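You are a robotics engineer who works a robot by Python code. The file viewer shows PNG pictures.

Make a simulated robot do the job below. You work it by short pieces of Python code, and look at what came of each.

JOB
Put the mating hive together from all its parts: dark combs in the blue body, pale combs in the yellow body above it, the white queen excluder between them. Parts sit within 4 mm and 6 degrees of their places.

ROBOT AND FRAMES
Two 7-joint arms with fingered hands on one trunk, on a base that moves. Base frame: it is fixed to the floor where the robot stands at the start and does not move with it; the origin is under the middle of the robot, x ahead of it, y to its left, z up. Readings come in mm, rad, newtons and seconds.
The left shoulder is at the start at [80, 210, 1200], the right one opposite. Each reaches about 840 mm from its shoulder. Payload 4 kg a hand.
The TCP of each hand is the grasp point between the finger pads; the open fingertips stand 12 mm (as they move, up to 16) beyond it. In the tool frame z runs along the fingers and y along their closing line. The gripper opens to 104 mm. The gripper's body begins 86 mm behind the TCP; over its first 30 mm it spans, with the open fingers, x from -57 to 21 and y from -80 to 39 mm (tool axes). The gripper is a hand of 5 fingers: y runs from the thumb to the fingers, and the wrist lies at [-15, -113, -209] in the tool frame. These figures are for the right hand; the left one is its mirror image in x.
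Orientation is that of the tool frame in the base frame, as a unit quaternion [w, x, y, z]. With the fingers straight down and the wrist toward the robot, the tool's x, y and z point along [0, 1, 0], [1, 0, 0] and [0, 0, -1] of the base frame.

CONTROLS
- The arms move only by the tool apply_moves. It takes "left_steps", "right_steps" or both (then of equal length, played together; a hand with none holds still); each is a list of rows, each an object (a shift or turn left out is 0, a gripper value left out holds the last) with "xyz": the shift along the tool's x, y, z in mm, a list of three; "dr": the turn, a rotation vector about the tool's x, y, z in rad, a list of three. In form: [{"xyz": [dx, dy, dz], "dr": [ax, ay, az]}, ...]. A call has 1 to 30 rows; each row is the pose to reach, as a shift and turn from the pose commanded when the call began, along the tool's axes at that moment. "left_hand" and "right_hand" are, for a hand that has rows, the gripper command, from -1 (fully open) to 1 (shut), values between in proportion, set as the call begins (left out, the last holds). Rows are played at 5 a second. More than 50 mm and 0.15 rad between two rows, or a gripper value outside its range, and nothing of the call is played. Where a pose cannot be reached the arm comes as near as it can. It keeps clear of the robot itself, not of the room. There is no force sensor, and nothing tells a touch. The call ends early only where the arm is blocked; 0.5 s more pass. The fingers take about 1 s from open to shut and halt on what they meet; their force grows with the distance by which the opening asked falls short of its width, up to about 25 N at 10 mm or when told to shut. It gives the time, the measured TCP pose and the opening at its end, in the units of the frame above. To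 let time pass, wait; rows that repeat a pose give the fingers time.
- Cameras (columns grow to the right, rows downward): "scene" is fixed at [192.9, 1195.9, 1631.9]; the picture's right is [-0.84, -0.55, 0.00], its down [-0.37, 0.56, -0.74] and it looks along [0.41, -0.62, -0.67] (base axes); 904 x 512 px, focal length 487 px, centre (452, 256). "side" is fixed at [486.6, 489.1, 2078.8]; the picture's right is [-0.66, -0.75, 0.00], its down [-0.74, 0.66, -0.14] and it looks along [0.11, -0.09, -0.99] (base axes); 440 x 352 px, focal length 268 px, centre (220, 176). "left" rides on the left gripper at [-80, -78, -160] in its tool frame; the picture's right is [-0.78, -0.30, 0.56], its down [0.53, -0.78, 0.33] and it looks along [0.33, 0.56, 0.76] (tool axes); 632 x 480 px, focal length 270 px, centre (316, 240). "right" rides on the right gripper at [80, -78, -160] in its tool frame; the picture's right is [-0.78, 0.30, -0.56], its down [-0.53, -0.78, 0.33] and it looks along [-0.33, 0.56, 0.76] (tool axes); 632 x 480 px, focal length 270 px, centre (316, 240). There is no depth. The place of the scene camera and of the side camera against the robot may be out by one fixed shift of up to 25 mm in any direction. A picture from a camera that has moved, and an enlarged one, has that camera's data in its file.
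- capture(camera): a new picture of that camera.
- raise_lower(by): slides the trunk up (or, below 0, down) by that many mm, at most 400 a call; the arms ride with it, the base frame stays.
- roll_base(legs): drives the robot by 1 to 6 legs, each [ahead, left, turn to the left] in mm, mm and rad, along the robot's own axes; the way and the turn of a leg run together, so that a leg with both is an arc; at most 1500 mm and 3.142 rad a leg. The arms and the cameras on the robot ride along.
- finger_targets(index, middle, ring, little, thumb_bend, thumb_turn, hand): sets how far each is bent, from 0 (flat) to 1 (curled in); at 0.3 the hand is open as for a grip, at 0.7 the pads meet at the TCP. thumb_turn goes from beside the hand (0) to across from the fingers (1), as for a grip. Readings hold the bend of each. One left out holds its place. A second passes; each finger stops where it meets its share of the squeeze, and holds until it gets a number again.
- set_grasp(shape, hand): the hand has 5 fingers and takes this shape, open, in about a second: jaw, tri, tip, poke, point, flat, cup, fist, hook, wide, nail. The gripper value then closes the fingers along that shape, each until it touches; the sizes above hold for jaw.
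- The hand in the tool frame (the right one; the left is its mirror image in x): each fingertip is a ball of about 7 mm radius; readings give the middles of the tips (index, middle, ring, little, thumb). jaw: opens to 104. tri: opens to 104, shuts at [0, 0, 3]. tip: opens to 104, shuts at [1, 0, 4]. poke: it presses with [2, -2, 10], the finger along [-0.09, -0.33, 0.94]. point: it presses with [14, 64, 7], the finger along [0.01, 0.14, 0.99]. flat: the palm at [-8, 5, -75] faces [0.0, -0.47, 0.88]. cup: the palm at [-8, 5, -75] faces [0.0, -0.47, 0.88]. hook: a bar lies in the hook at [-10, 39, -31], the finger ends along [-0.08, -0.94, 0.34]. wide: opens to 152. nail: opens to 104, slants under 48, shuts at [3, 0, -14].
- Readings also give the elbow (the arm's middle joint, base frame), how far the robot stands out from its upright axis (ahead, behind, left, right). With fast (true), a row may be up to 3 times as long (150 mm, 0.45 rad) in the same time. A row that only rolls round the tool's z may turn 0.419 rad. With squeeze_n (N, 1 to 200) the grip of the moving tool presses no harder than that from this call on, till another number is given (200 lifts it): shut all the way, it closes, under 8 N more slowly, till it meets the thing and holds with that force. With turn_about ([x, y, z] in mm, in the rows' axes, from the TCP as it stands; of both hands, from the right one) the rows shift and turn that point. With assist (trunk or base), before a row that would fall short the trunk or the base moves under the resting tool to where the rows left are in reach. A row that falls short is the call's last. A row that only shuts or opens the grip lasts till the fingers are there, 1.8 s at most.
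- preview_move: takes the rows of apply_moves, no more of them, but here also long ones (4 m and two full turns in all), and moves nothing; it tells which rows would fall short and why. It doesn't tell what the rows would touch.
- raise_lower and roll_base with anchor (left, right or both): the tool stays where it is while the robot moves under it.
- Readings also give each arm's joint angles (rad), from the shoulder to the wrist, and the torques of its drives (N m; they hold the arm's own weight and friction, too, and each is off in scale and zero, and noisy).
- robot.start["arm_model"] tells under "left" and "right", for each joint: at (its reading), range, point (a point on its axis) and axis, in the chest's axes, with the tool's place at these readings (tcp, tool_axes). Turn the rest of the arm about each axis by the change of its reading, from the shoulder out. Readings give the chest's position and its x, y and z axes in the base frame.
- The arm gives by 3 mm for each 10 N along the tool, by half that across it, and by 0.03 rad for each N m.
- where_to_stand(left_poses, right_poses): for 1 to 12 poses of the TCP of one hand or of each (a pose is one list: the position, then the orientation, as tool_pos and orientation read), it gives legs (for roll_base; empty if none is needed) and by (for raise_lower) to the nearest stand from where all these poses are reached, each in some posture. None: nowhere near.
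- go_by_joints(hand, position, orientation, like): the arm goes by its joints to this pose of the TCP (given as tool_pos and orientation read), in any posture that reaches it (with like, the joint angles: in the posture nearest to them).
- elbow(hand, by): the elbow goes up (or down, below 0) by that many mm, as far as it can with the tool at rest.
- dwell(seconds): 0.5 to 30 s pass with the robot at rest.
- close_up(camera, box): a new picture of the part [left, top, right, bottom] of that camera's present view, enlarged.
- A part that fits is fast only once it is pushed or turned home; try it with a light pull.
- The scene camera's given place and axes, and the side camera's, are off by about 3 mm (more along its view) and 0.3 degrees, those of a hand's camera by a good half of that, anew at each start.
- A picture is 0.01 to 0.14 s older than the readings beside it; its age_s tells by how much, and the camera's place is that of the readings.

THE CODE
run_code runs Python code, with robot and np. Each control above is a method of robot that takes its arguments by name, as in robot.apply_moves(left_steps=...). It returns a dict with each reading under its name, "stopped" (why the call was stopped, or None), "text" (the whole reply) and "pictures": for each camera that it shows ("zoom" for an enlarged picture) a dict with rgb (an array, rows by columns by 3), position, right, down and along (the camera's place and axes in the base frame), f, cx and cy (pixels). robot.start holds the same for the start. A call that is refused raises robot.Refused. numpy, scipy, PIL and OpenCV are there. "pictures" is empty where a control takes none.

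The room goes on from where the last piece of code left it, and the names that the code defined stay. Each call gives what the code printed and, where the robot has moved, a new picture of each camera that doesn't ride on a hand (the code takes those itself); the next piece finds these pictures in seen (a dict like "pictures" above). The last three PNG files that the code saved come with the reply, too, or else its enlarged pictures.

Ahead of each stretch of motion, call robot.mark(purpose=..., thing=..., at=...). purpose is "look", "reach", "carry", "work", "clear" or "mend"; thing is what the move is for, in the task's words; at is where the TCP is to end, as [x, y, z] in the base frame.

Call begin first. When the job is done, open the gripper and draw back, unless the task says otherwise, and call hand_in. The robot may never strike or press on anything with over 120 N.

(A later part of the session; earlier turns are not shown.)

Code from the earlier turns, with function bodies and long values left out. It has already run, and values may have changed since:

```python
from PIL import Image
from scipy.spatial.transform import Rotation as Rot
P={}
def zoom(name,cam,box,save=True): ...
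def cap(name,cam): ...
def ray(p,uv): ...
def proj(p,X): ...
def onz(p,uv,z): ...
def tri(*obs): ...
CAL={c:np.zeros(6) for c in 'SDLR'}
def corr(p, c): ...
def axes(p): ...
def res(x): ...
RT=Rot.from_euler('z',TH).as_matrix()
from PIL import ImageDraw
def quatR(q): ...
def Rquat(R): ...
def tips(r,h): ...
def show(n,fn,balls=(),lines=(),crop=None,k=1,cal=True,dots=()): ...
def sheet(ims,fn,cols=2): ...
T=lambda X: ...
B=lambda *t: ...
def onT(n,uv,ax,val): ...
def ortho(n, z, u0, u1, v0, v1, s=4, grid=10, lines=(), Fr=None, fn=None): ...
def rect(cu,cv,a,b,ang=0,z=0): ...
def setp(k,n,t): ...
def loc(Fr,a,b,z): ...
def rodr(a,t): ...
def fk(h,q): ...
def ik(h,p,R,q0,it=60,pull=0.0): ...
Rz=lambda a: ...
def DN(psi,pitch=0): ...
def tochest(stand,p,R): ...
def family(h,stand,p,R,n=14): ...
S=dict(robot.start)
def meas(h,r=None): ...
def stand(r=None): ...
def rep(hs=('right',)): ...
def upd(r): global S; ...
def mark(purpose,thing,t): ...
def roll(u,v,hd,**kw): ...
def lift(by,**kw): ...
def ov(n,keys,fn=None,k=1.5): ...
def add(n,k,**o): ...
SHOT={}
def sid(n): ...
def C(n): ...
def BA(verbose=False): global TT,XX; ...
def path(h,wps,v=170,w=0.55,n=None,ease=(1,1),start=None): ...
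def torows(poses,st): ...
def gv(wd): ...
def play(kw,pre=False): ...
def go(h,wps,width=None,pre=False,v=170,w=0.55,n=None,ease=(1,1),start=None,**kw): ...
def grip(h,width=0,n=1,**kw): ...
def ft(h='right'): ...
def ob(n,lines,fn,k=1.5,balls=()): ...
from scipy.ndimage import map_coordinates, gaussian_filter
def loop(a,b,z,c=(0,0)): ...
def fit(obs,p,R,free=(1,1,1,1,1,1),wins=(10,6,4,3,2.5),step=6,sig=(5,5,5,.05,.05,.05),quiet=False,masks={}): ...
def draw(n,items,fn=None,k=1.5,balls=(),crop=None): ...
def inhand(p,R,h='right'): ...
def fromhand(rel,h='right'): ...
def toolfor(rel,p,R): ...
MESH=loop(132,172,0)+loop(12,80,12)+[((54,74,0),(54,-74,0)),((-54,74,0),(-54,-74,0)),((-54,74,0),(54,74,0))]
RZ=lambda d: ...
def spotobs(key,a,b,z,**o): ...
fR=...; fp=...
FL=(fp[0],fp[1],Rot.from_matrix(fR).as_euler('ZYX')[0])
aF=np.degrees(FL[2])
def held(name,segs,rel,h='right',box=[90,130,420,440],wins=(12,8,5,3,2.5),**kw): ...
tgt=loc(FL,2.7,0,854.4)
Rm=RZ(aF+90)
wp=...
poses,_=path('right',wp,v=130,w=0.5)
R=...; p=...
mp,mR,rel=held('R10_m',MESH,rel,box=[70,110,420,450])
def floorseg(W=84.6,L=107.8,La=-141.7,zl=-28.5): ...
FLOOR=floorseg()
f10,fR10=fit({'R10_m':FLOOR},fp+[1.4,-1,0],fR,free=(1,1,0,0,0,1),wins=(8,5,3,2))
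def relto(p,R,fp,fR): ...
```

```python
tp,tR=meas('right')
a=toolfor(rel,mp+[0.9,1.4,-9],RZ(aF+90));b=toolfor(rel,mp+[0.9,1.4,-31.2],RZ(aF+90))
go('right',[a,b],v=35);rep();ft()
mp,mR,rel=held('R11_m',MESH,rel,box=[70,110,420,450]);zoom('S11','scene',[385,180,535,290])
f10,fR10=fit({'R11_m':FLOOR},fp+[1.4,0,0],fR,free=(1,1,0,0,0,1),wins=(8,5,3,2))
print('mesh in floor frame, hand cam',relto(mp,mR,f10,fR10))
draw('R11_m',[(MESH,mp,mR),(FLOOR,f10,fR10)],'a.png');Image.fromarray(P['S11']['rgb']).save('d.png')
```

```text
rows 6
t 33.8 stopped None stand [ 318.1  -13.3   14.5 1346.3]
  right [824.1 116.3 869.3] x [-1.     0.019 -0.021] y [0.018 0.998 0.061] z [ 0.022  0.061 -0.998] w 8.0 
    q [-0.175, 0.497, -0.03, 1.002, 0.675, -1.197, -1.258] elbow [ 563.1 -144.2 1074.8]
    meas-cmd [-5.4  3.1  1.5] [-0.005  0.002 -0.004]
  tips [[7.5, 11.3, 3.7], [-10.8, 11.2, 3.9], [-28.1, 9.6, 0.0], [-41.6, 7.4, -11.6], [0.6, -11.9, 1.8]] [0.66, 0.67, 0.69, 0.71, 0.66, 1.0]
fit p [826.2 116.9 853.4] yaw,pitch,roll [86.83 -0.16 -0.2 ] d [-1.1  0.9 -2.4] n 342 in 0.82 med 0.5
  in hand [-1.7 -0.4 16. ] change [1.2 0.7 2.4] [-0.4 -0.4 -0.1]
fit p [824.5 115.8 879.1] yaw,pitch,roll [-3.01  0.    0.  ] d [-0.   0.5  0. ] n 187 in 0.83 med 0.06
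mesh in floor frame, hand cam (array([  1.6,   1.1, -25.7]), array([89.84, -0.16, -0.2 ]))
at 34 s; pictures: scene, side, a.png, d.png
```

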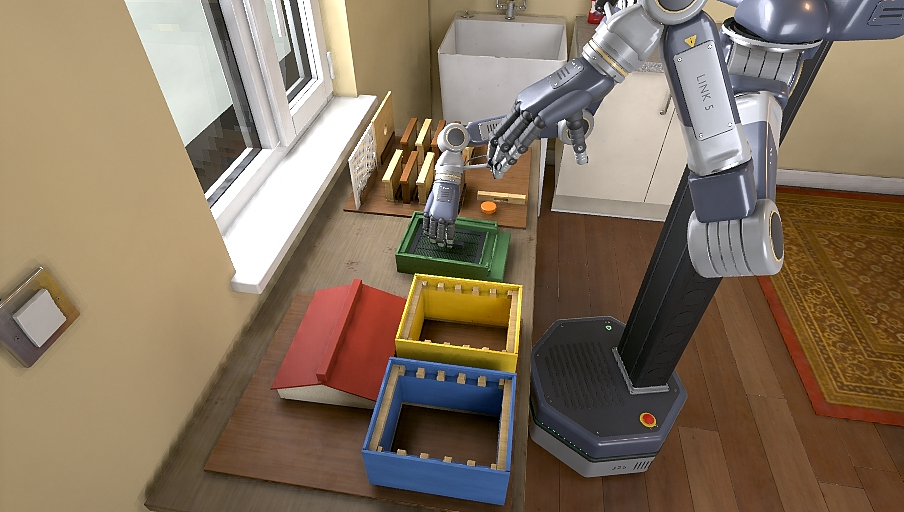

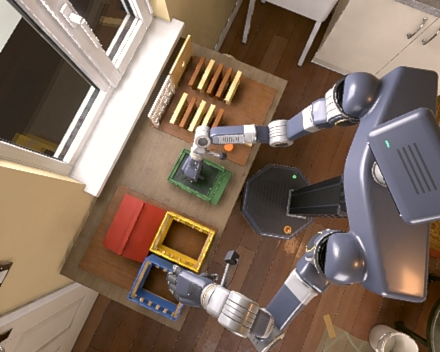

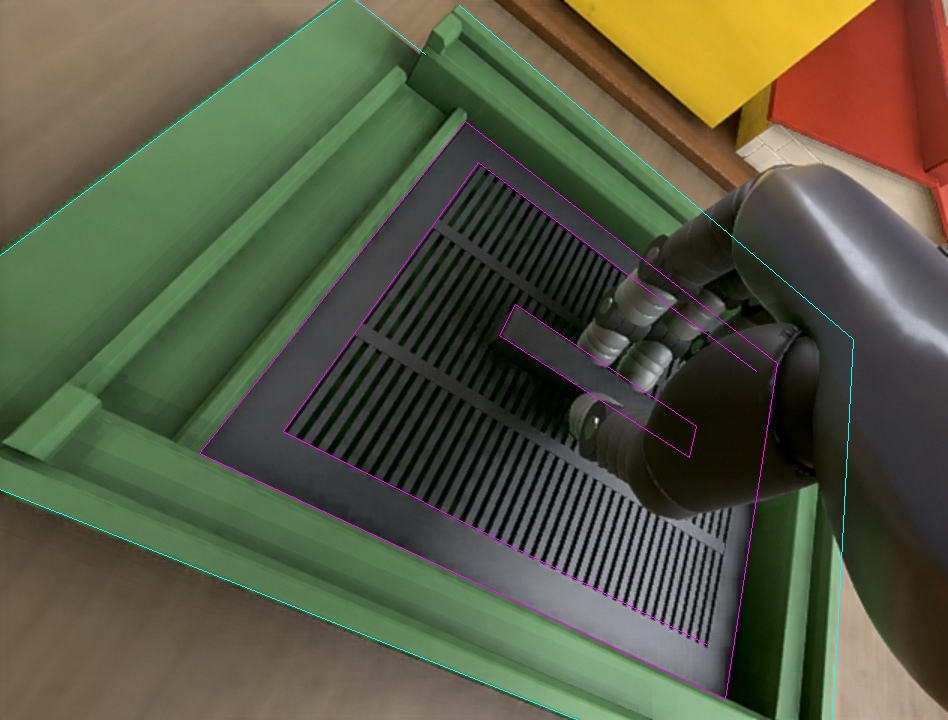

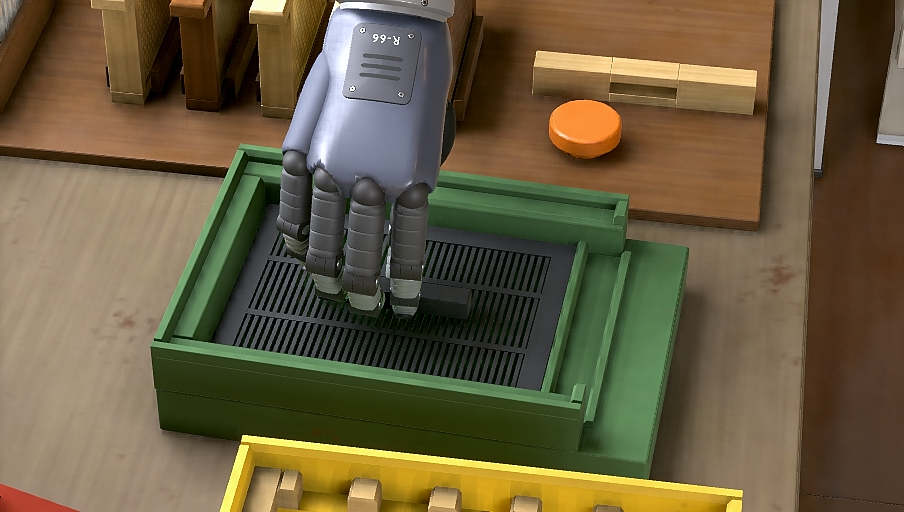

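```python
BAR=loop(132,17,0)+[((20,8.5,0),(20,-8.5,0)),((-20,8.5,0),(-20,-8.5,0))]
bp,bR=fit({n:BAR for n in ['S11','R7_m','R9_m','R2_m','D_mesh']},[713.3,-123.2,849.3],RZ(0),free=(1,1,1,0,0,1),wins=(5,3,2))
tp,tR=meas('right')
mark('clear','mesh insert of the hive floor',tp+[0,0,45])
grip('right',width=25,n=1);rep()
mark('reach','entrance bar',(713,-124,847))
Rg=DN(90,-4)
go('right',[(tp+[0,0,30],tR),((790,60,925),Rg),((722,-100,915),Rg),((bp[0]-1,bp[1]-0.5,872),Rg)],v=170);rep();ft()
zoom('R12','right',[100,120,420,440]);zoom('S12','scene',[385,180,535,290])
b2,bR2=fit({'R12':BAR},bp,bR,free=(1,1,0,0,0,1),wins=(8,5,3,2))
draw('R12',[(BAR,b2,bR2)],'a.png',balls=list(tips(S,'right')))
mp,mR=fit({'S12':MESH},loc(FL,2.7,0,854.4),RZ(aF+90),free=(1,1,0,0,0,1),wins=(4,3,2));print(relto(mp,mR,fp,fR))
draw('S12',[(MESH,mp,mR)],'d.png',k=1.3,balls=list(tips(S,'right')))
```

```text
fit p [ 713.9 -123.1  849.8] yaw,pitch,roll [-0.23  0.    0.  ] d [0.6 0.1 0.5] n 355 in 0.72 med 0.47
t 35.1 stopped None stand [ 318.1  -13.3   14.5 1346.3]
  right [824.2 116.3 869.5] x [-1.     0.019 -0.021] y [0.018 0.998 0.061] z [ 0.022  0.061 -0.998] w 24.8 
    q [-0.175, 0.497, -0.03, 1.002, 0.675, -1.197, -1.258] elbow [ 563.1 -144.2 1074.8]
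    meas-cmd [-5.3  3.   1.7] [-0.005  0.002 -0.004]
rows 12
t 37.8 stopped None stand [ 318.1  -13.3   14.5 1346.5]
  right [ 715.1 -124.7  870.2] x [-1.    -0.002 -0.006] y [-0.002  0.997  0.072] z [ 0.005  0.072 -0.997] w 24.8 
    q [0.26, 0.028, 0.202, 1.56, 0.705, -1.717, -1.724] elbow [ 435.6 -191.2 1044.4]
    meas-cmd [-4.2  2.4  1.4] [-0.003 -0.003 -0.002]
  tips [[6.1, 20.4, 4.6], [-12.0, 18.5, 4.1], [-28.2, 19.4, -0.4], [-42.0, 22.1, -11.9], [-0.5, -20.5, 2.6]] [0.6, 0.6, 0.6, 0.6, 0.6, 1.0]
fit p [ 714.6 -124.   849.8] yaw,pitch,roll [-0.32  0.    0.  ] d [ 0.6 -0.9  0. ] n 77 in 0.82 med 0.43
fit p [825.7 115.8 854.4] yaw,pitch,roll [86.62  0.    0.  ] d [-0.1  0.6  0. ] n 332 in 0.82 med 0.45
(array([  2.5,   0.6, -24.7]), array([89.7,  0. ,  0. ]))
at 38 s; pictures: scene, side, a.png, d.png
```

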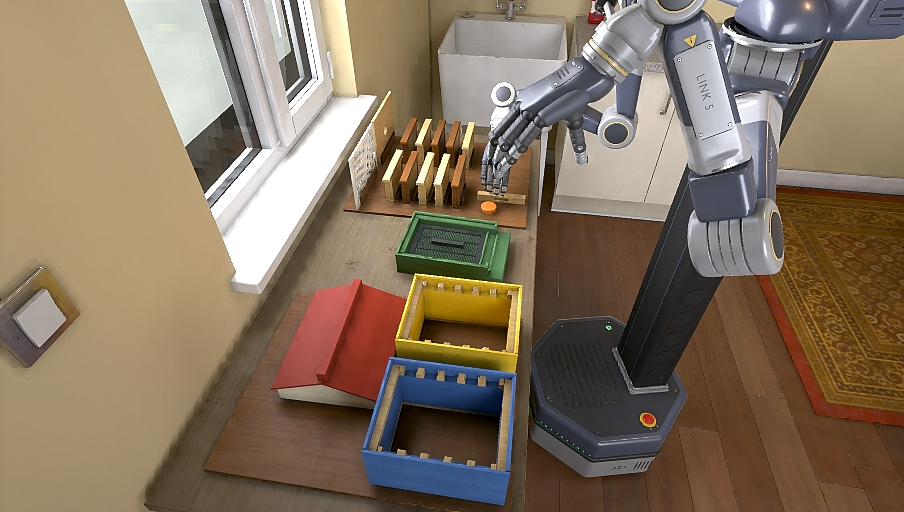

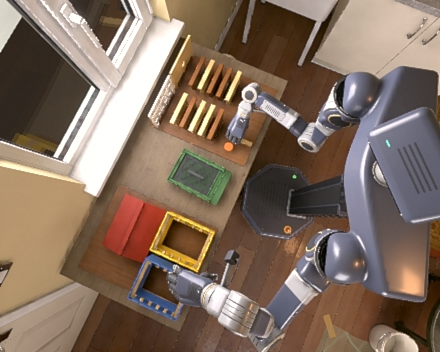

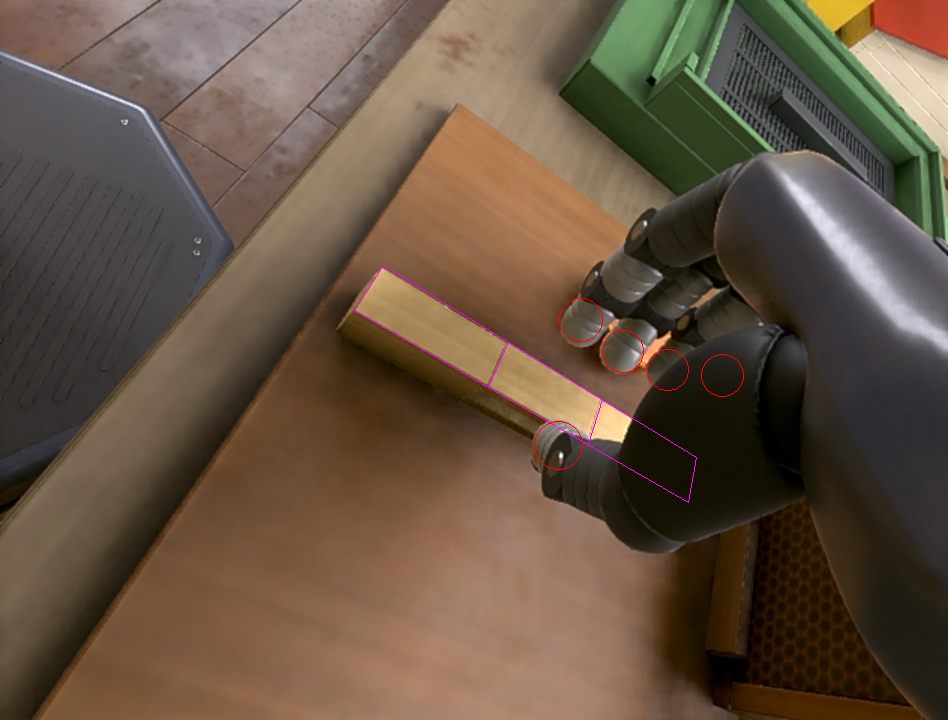

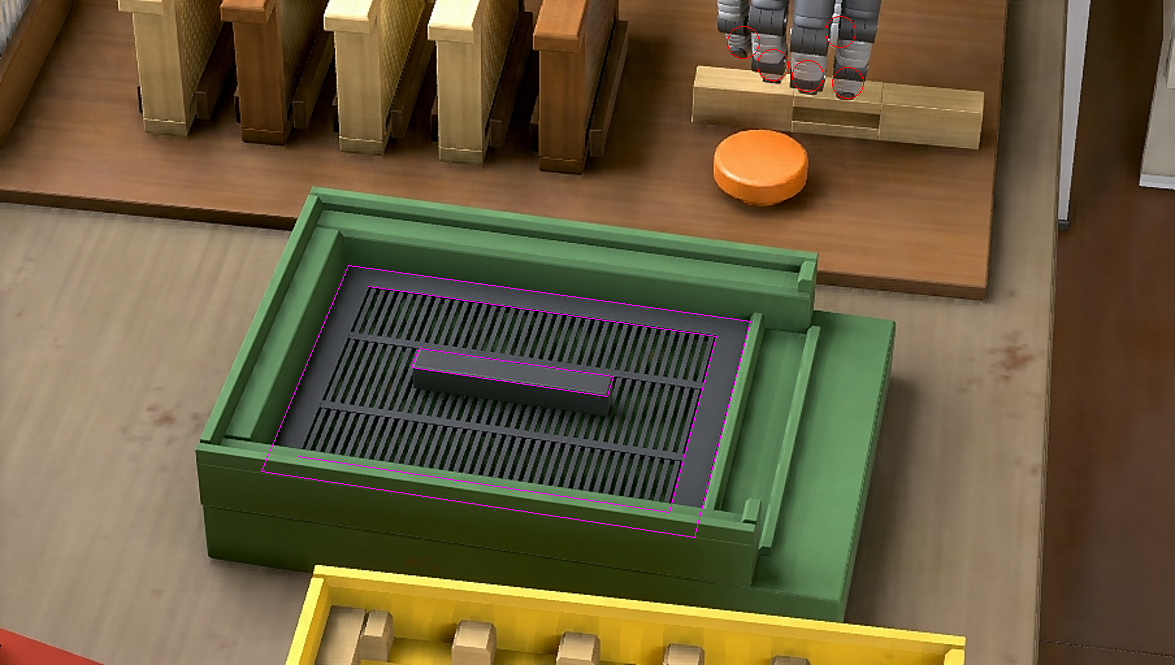

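```python
go('right',[((b2[0]-2,b2[1]-0.3,845.8),DN(89.7,-4))],v=55);rep()
grip('right',n=5,squeeze_n=10);rep();ft()
zoom('R13','right',[100,120,420,440])
bp,bR=fit({'R13':BAR},b2,bR2,free=(1,1,0,0,0,1),wins=(8,5,3,2));rel=inhand(bp,bR)
print('tips in bar frame',np.round((tips(S,'right')@RT-bp)@bR,1))
draw('R13',[(BAR,bp,bR)],'a.png',balls=list(tips(S,'right')))
```

```text
rows 4
t 39.0 stopped None stand [ 318.1  -13.3   14.5 1346.5]
  right [ 712.8 -123.3  843.9] x [-1.    -0.004  0.005] y [-0.004  0.997  0.071] z [-0.005  0.071 -0.997] w 24.8 
    q [0.258, 0.023, 0.201, 1.48, 0.695, -1.658, -1.772] elbow [ 430.6 -191.5 1048. ]
    meas-cmd [-3.9  3.3 -0.5] [-0.002  0.002  0.007]
t 40.6 stopped None stand [ 318.1  -13.3   14.5 1346.5]
  right [ 712.7 -123.3  844.1] x [-1.    -0.002  0.005] y [-0.002  0.997  0.071] z [-0.005  0.071 -0.997] w 7.5 
    q [0.258, 0.023, 0.201, 1.48, 0.695, -1.658, -1.77] elbow [ 435.8 -190.3 1044.5]
    meas-cmd [-4.   3.4 -0.3] [-0.002  0.002  0.005]
  tips [[6.1, 10.0, 3.8], [-12.0, 9.4, 4.4], [-27.3, 8.8, 0.3], [-42.4, 6.1, -11.8], [-0.6, -14.7, 2.9]] [0.67, 0.68, 0.69, 0.71, 0.65, 1.0]
fit p [ 713.8 -125.5  849.8] yaw,pitch,roll [-5.03  0.    0.  ] d [-0.8 -1.6  0. ] n 73 in 0.97 med 0.25
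tips in bar frame [[ -8.3  11.8  -8.8]
 [  9.8  12.9  -9.5]
 [ 25.1  13.4  -5.5]
 [ 40.5  11.2   6.3]
 [  0.6 -12.2  -9.7]]
at 41 s; pictures: scene, side, a.png
```

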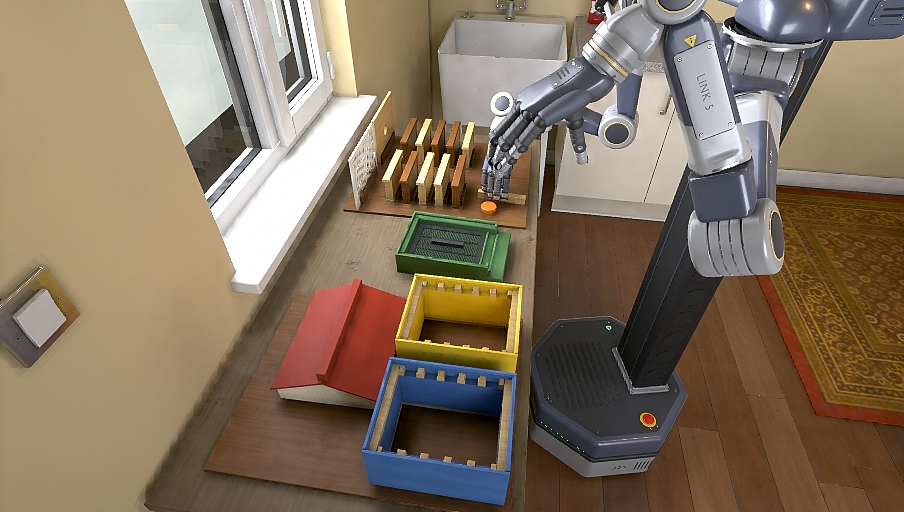

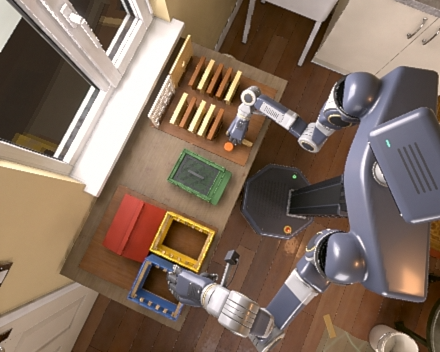

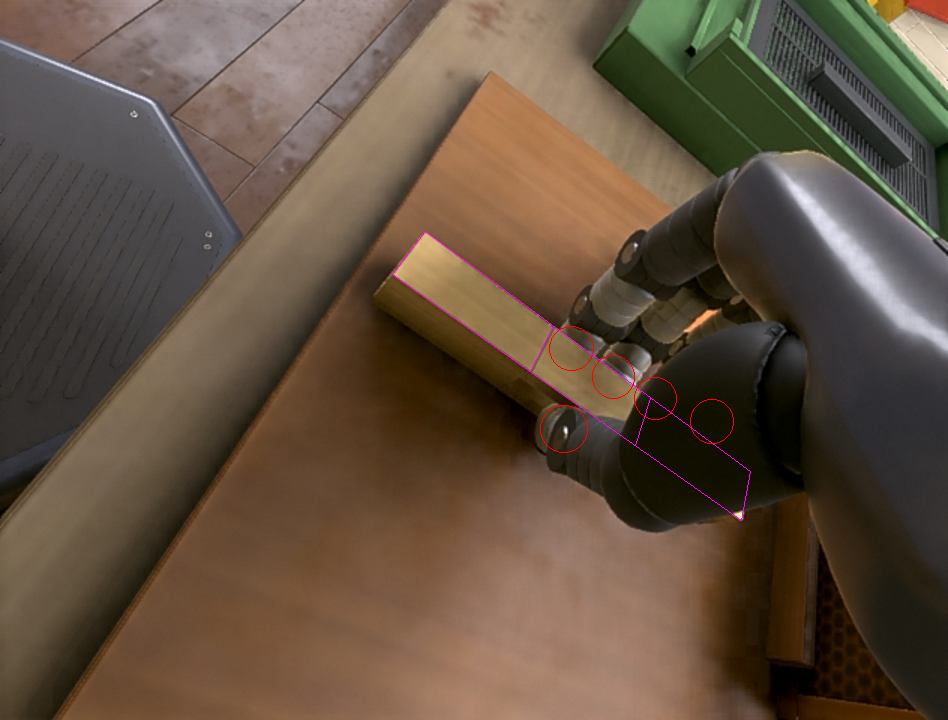

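```python
BAR=loop(132,17,0)+[((20,8.5,0),(20,-8.5,0)),((-20,8.5,0),(-20,-8.5,0)),((-66,-8.5,-21.3),(-20,-8.5,-21.3)),((-66,8.5,-21.3),(-66,-8.5,-21.3)),((-66,-8.5,0),(-66,-8.5,-21.3))]
tgt=loc(FL,-98.8,0,871.9);Rb=RZ(aF-90)
mark('carry','entrance bar',toolfor(rel,tgt,Rb)[0])
wp=[toolfor(rel,bp+[0,0,28],bR),toolfor(rel,(715,-60,915),RZ(-25)),toolfor(rel,tgt+[-2,-15,52],RZ(aF-86)),toolfor(rel,tgt+[0,0,34],Rb)]
go('right',wp,v=150,w=0.65);rep();ft()
bp,bR,rel=held('R14',BAR,rel,box=[70,90,420,440],sig=(3,3,2,.04,.04,.05));zoom('S14','scene',[440,195,530,290])
f10,fR10=fit({'R14':FLOOR},fp,fR,free=(1,1,0,0,0,1),wins=(10,6,3,2))
print('bar in floor frame, hand cam',relto(bp,bR,f10,fR10))
b3,bR3=fit({'S14':BAR[:6]},bp,bR,free=(1,1,0,0,0,1),wins=(8,5,3,2));print('scene',relto(b3,bR3,fp,fR))
draw('R14',[(BAR,bp,bR),(FLOOR,f10,fR10)],'a.png');draw('S14',[(BAR,bp,bR),(FLOOR,fp,fR)],'d.png',k=1.3)
```

```text
rows 15
t 44.2 stopped None stand [ 318.1  -13.3   14.5 1346.5]
  right [726.3 119.9 901.8] x [-0.03   1.     0.001] y [0.997 0.029 0.07 ] z [ 0.07   0.003 -0.998] w 7.8 
    q [-0.295, 0.23, -0.663, 1.497, -0.524, -1.403, 1.208] elbow [ 497.7 -180.1 1051.4]
    meas-cmd [-5.6  1.6  0.9] [-0.005  0.003 -0.002]
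  tips [[6.1, 10.0, 3.8], [-11.6, 8.6, 3.9], [-27.3, 8.8, 0.3], [-42.4, 6.1, -11.8], [-0.1, -14.3, 3.3]] [0.68, 0.68, 0.69, 0.71, 0.65, 1.0]
fit p [729.5 120.8 903.3] yaw,pitch,roll [-91.42   2.12   0.35] d [ 5.4  2.  -4.2] n 90 in 0.91 med 0.23
  in hand [ 0.8  3.3 -1.3] change [1.9 5.2 4.6] [-0.5  2.5 -1.9]
fit p [823.9 116.7 879.1] yaw,pitch,roll [-2.74  0.    0.  ] d [0.8 1.3 0. ] n 152 in 0.76 med 0.47
bar in floor frame, hand cam (array([-94.5,  -0.4,  24.2]), array([-88.68,   2.12,   0.35]))
fit p [727.9 117.7 903.3] yaw,pitch,roll [-89.85   2.12   0.35] d [-1.6 -3.1  0. ] n 70 in 0.54 med 0.91
scene (array([-95.2,  -2.7,  24.2]), array([-86.77,   2.12,   0.35]))
at 44 s; pictures: scene, side, a.png, d.png
```

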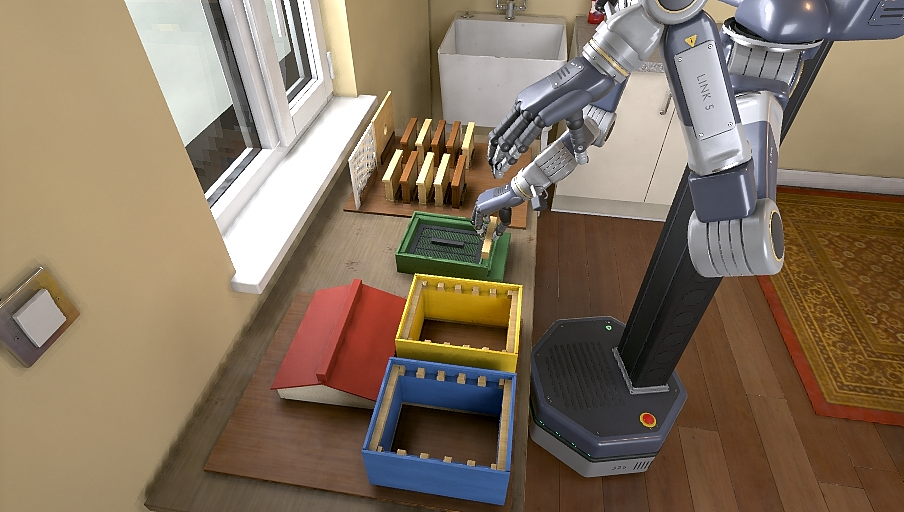

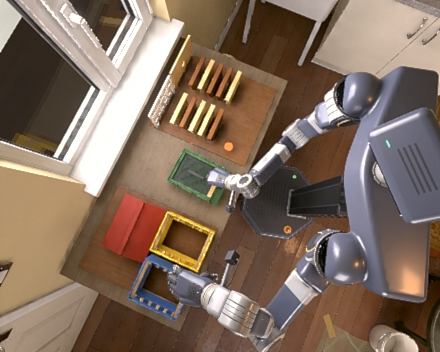

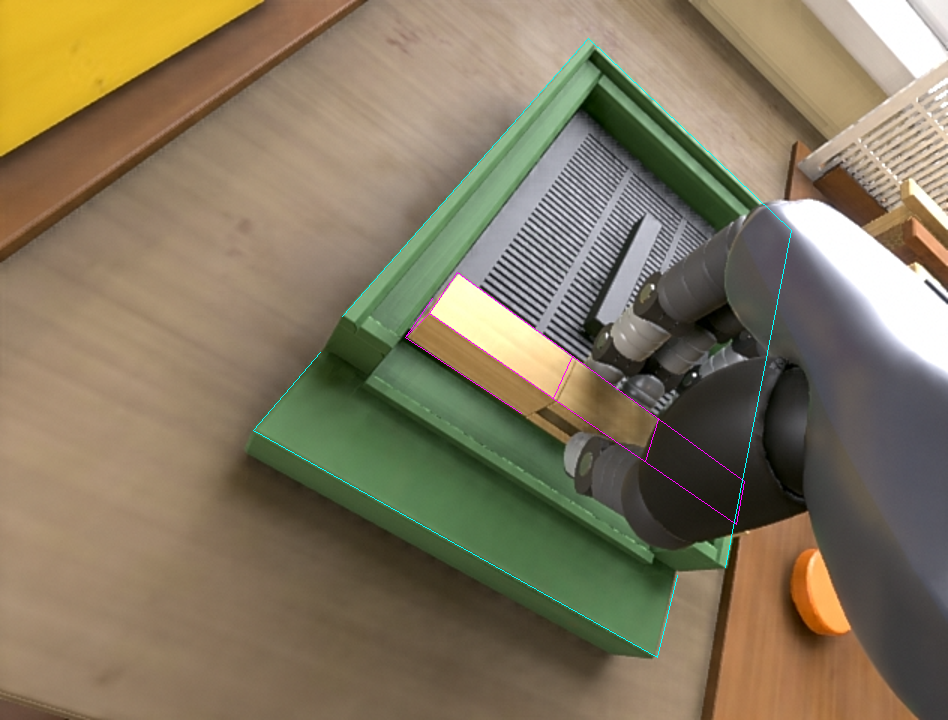

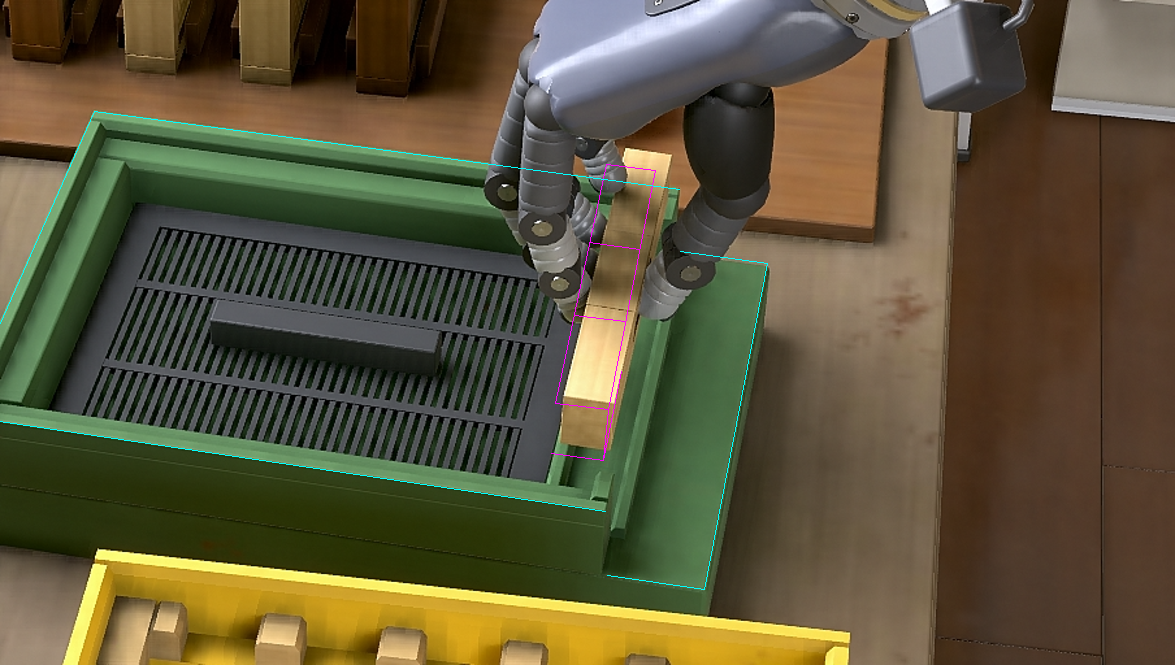

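```python
def register(n,segs,p,R,free=(1,1,1,0,0,1),wins=(8,5,3,2),sig=(1.5,1.5,.6,.003,.003,.004)):
    """shift the hand picture n so that a resting part lies where it is known to be"""
    p2,R2=fit({n:segs},p,R,free=free,wins=wins,sig=sig)
    M=RT@R@R2.T@RT.T;c=C(n);pos=B(p)+M@(c['position']-B(p2));A2=M@axes(c)
    U,_,Vt=np.linalg.svd(axes(P[n]));A=U@Vt
    SHOT[sid(n)]=np.r_[A.T@(pos-P[n]['position']),Rot.from_matrix(A.T@A2).as_rotvec()]-CAL[n[0]]
    return p-p2
off=register('R14',FLOOR,fp,fR)
b0=np.array([724.0,118,907.5]);
bp,bR=fit({'S14':BAR[:6]+BAR[7:8],'R14':BAR},b0,RZ(-93.5),wins=(12,8,5,3,2));print(relto(bp,bR,fp,fR))
draw('R14',[(BAR,bp,bR),(FLOOR,fp,fR)],'a.png');draw('S14',[(BAR,bp,bR),(FLOOR,fp,fR)],'d.png',k=2,crop=(350,80,650,450))
```

```text
fit p [824.4 116.8 876.8] yaw,pitch,roll [-2.69  0.    0.  ] d [ 1.3  1.4 -2.3] n 147 in 0.97 med 0.28
fit p [725.5 121.6 909.8] yaw,pitch,roll [-93.27   0.41   0.93] d [1.5 3.6 2.3] n 176 in 0.74 med 0.41
(array([-97.8,   1. ,  30.7]), array([-90.19,   0.41,   0.93]))
at 44 s; pictures: a.png, d.png
```

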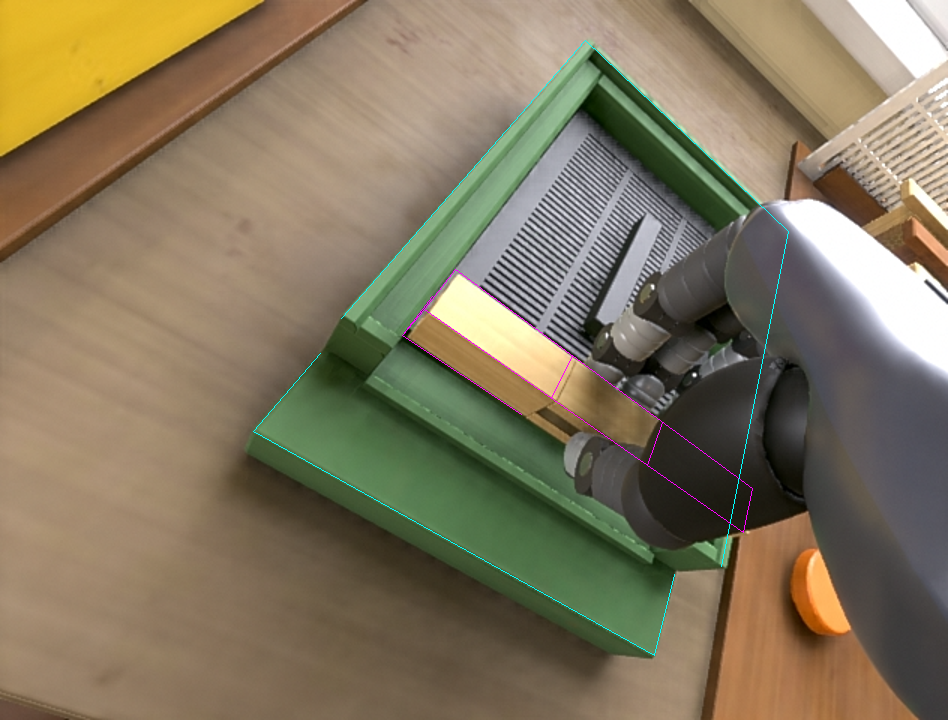

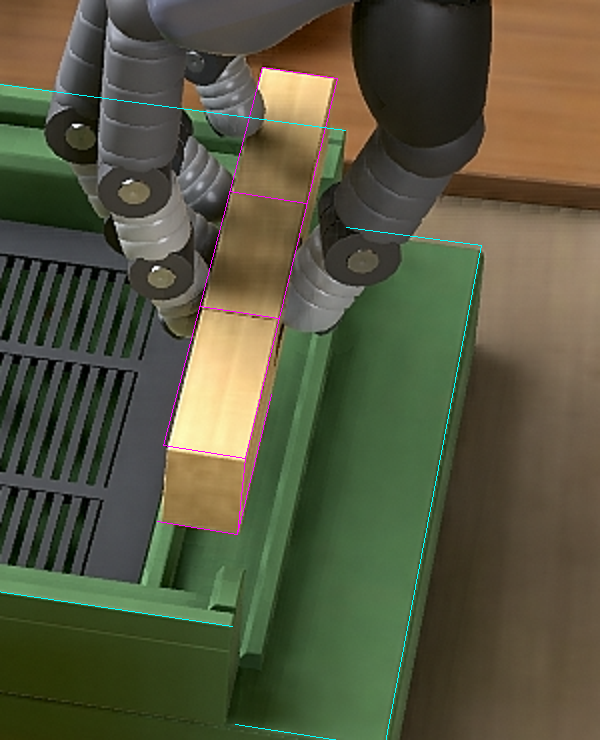

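```python
tp,tR=meas('right');d=fR@[-0.8,-0.9,0]
dR=Rot.from_rotvec(Rot.from_matrix(RZ(aF-90)@bR.T).as_rotvec()*0.7).as_matrix()
relS=inhand(bp,bR)
go('right',[(tp+d+[0,0,-10],dR@tR),(tp+d+[0,0,-34.5],dR@tR)],v=38);rep();ft()
zoom('R15','right',[70,90,420,440]);zoom('S15','scene',[440,195,530,290])
off=register('R15',FLOOR,fp,fR)
bp,bR=fit({'S15':BAR[:6],'R15':BAR[:6]},*fromhand(relS),wins=(8,5,3,2));print(relto(bp,bR,fp,fR))
draw('R15',[(BAR,bp,bR),(FLOOR,fp,fR)],'a.png');draw('S15',[(BAR,bp,bR),(FLOOR,fp,fR)],'d.png',k=2,crop=(350,120,650,470))
```

```text
rows 7
t 46.1 stopped None stand [ 318.1  -13.4   14.5 1346.7]
  right [728.6 122.3 869.9] x [-0.042  0.999  0.004] y [0.997 0.042 0.063] z [ 0.063  0.006 -0.998] w 6.9 
    q [-0.297, 0.218, -0.661, 1.405, -0.532, -1.311, 1.248] elbow [ 495.3 -183.6 1050.5]
    meas-cmd [-2.5  4.7  3.5] [ 0.001 -0.002  0.009]
  tips [[5.7, 11.0, 4.3], [-11.1, 9.2, 4.1], [-27.7, 8.4, 0.1], [-42.8, 6.8, -12.6], [0.2, -16.3, 2.8]] [0.66, 0.68, 0.69, 0.71, 0.65, 1.0]
fit p [824.3 115.  875.4] yaw,pitch,roll [-2.91  0.    0.  ] d [ 1.2 -0.4 -3.6] n 165 in 0.89 med 0.35
fit p [725.5 127.2 883. ] yaw,pitch,roll [-91.7    2.51  21.89] d [-2.3  3.2  5.1] n 125 in 0.85 med 0.27
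(array([-98.1,   6.6,   3.9]), array([-88.61,   2.51,  21.89]))
at 46 s; pictures: scene, side, a.png, d.png
```

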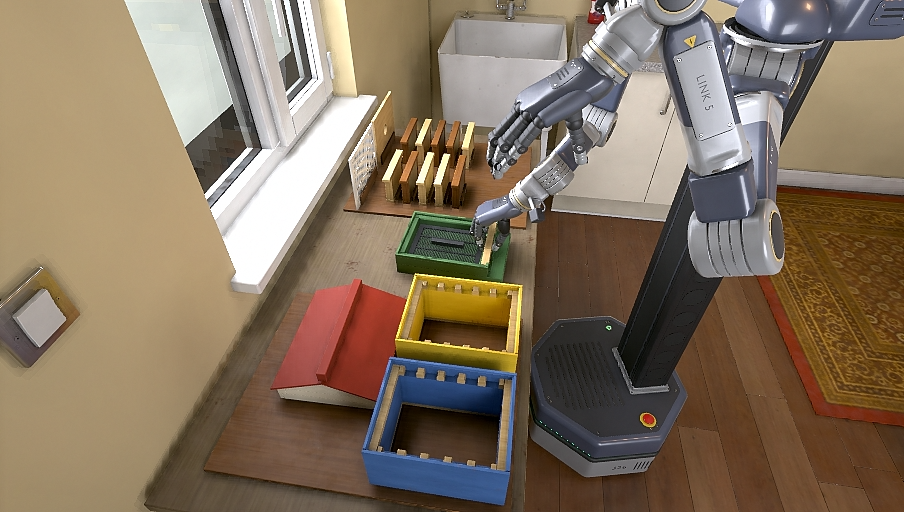

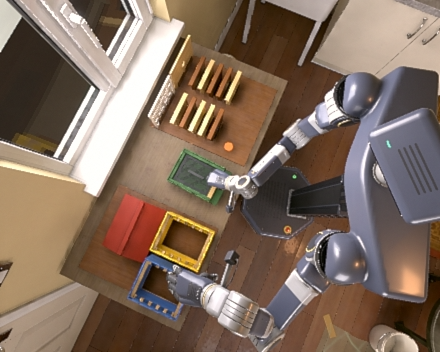

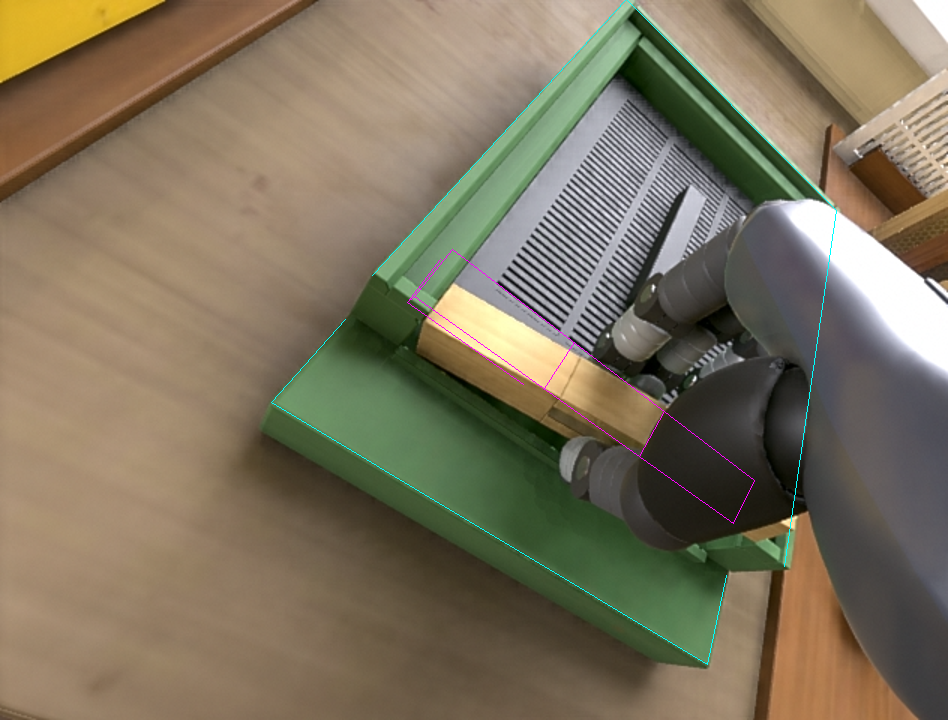

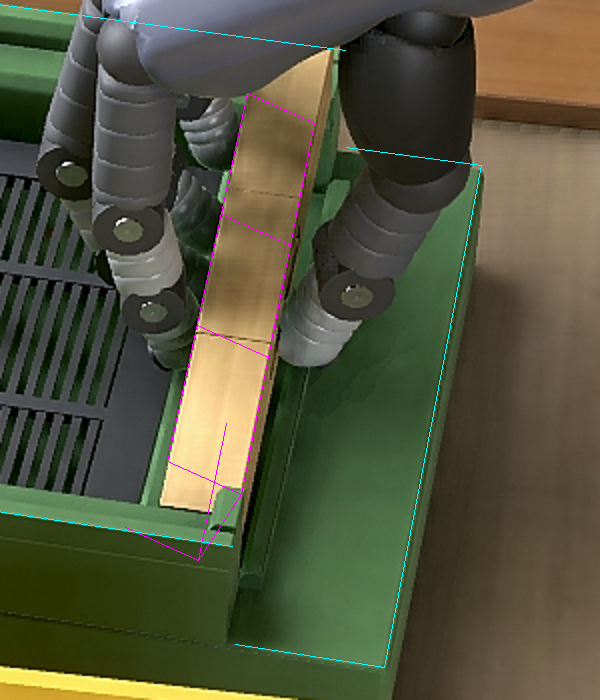

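```python
GC={}
def gimg(n):
    key=(n,id(P[n]))
    if key not in GC: GC[key]=gaussian_filter(np.sqrt(P[n]['rgb'].astype(float)+8),(0.8,0.8,0))
    return GC[key]
def edgeline(n,e0,e1,win=4,t=(0.03,0.97),minin=8):
    """straight edge near the picture segment e0-e1: gives its two ends, or None"""
    G=gimg(n);H,Wd=G.shape[:2];e0=np.array(e0,float);e1=np.array(e1,float);L=np.linalg.norm(e1-e0)
    if L>6000 or L<12: return None
    d=(e1-e0)/L;nr=np.array([-d[1],d[0]]);tt=np.linspace(t[0],t[1],max(4,int(L/3)));q=e0+tt[:,None]*(e1-e0)
    ok=(q[:,0]>win+3)&(q[:,0]<Wd-win-3)&(q[:,1]>win+3)&(q[:,1]<H-win-3)
    if ok.sum()<minin: return None
    tt=tt[ok];q=q[ok];s=np.arange(-win-1,win+1.01,0.2);al=np.array([-1.5,0,1.5])
    pos=q[:,None,None,:]+s[None,:,None,None]*nr+al[None,None,:,None]*d-0.5
    val=np.stack([map_coordinates(G[...,c],[pos[...,1],pos[...,0]],order=1).mean(2) for c in range(3)],-1)
    g=np.linalg.norm(val[:,4:]-val[:,:-4],axis=-1);ss=s[2:-2];gn=np.minimum(g,np.percentile(g.max(1),60))
    best=None;x=(tt-tt[0])/(tt[-1]-tt[0]+1e-9)
    for a in ss[::2]:
        for b in ss[::2]:
            if abs(a-b)>max(3,win): continue
            j=np.clip(np.round((a+(b-a)*x-ss[0])/0.2).astype(int),0,len(ss)-1);sc=np.sqrt(gn[np.arange(len(x)),j]).mean()*np.exp(-0.5*((a+b)/2/(1.3*win))**2)
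            if best is None or sc>best[0]: best=(sc,a,b)
    line=best[1]+(best[2]-best[1])*x;m=np.abs(ss[None]-line[:,None])<1.3;j=(g*m).argmax(1);y=ss[j];gg=g[np.arange(len(j)),j]
    inl=(np.abs(y-line)<1.1)&(gg>0.1)
    for it in range(3):
        if inl.sum()<minin: return None
        c=np.polyfit(tt[inl],y[inl],1);inl=(np.abs(y-np.polyval(c,tt))<0.55)&(gg>0.1)
    if inl.sum()<minin: return None
    t0,t1=np.percentile(tt[inl],[8,92]);return [e0+a*(e1-e0)+np.polyval(c,a)*nr for a in (t0,t1)],inl.sum()
def floorseg2(W=84.6,L=107.8,La=-141.7,zl=-28.5,Wl=84.6): return [((L,W,0),(-L,W,0)),((L,-W,0),(-L,-W,0)),((L,W,0),(L,-W,0)),((La,Wl,zl),(La,-Wl,zl)),((La,-Wl,zl),(-110,-Wl,zl)),((La,Wl,zl),(-110,Wl,zl))]
use={'S_floor':[0,1,2,3,4,5],'D_floor':[0,1,2,3,4,5],'R1_f':[0,1,2,3,4,5],'R5_f':[0,1,2,3,4,5],'R10_m':[0,1,2,3,5],'R11_m':[0,1,2,3,5],'R14':[0,2,3,4,5],'R15':[0,2,3,4,5],'L_b':[1,3,4,5],'L1_f':[0,2,3,5]}
EL=[];ims=[]
for n,ii in use.items():
    keep=SHOT.get(sid(n))
    p2,R2=fit({n:[FLOOR[i] for i in ii]},fp,fR,free=(1,1,1,0,0,1),wins=(8,5,3,2),quiet=True)
    im=Image.fromarray(P[n]['rgb']);d=ImageDraw.Draw(im)
    for i in ii:
        e=proj(C(n),(p2+np.array(FLOOR[i])@R2.T)@RT.T);r=edgeline(n,e[0],e[1],3.5)
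        if r: EL.append((n,i,r[0]));d.line([tuple(r[0][0]),tuple(r[0][1])],fill=(255,0,255));d.text(tuple((r[0][0]+r[0][1])/2),str(i),fill=(255,255,0))
    ims.append(im)
sheet(ims[2:8],'a.png',3)
```

```text
at 46 s; pictures: a.png
```

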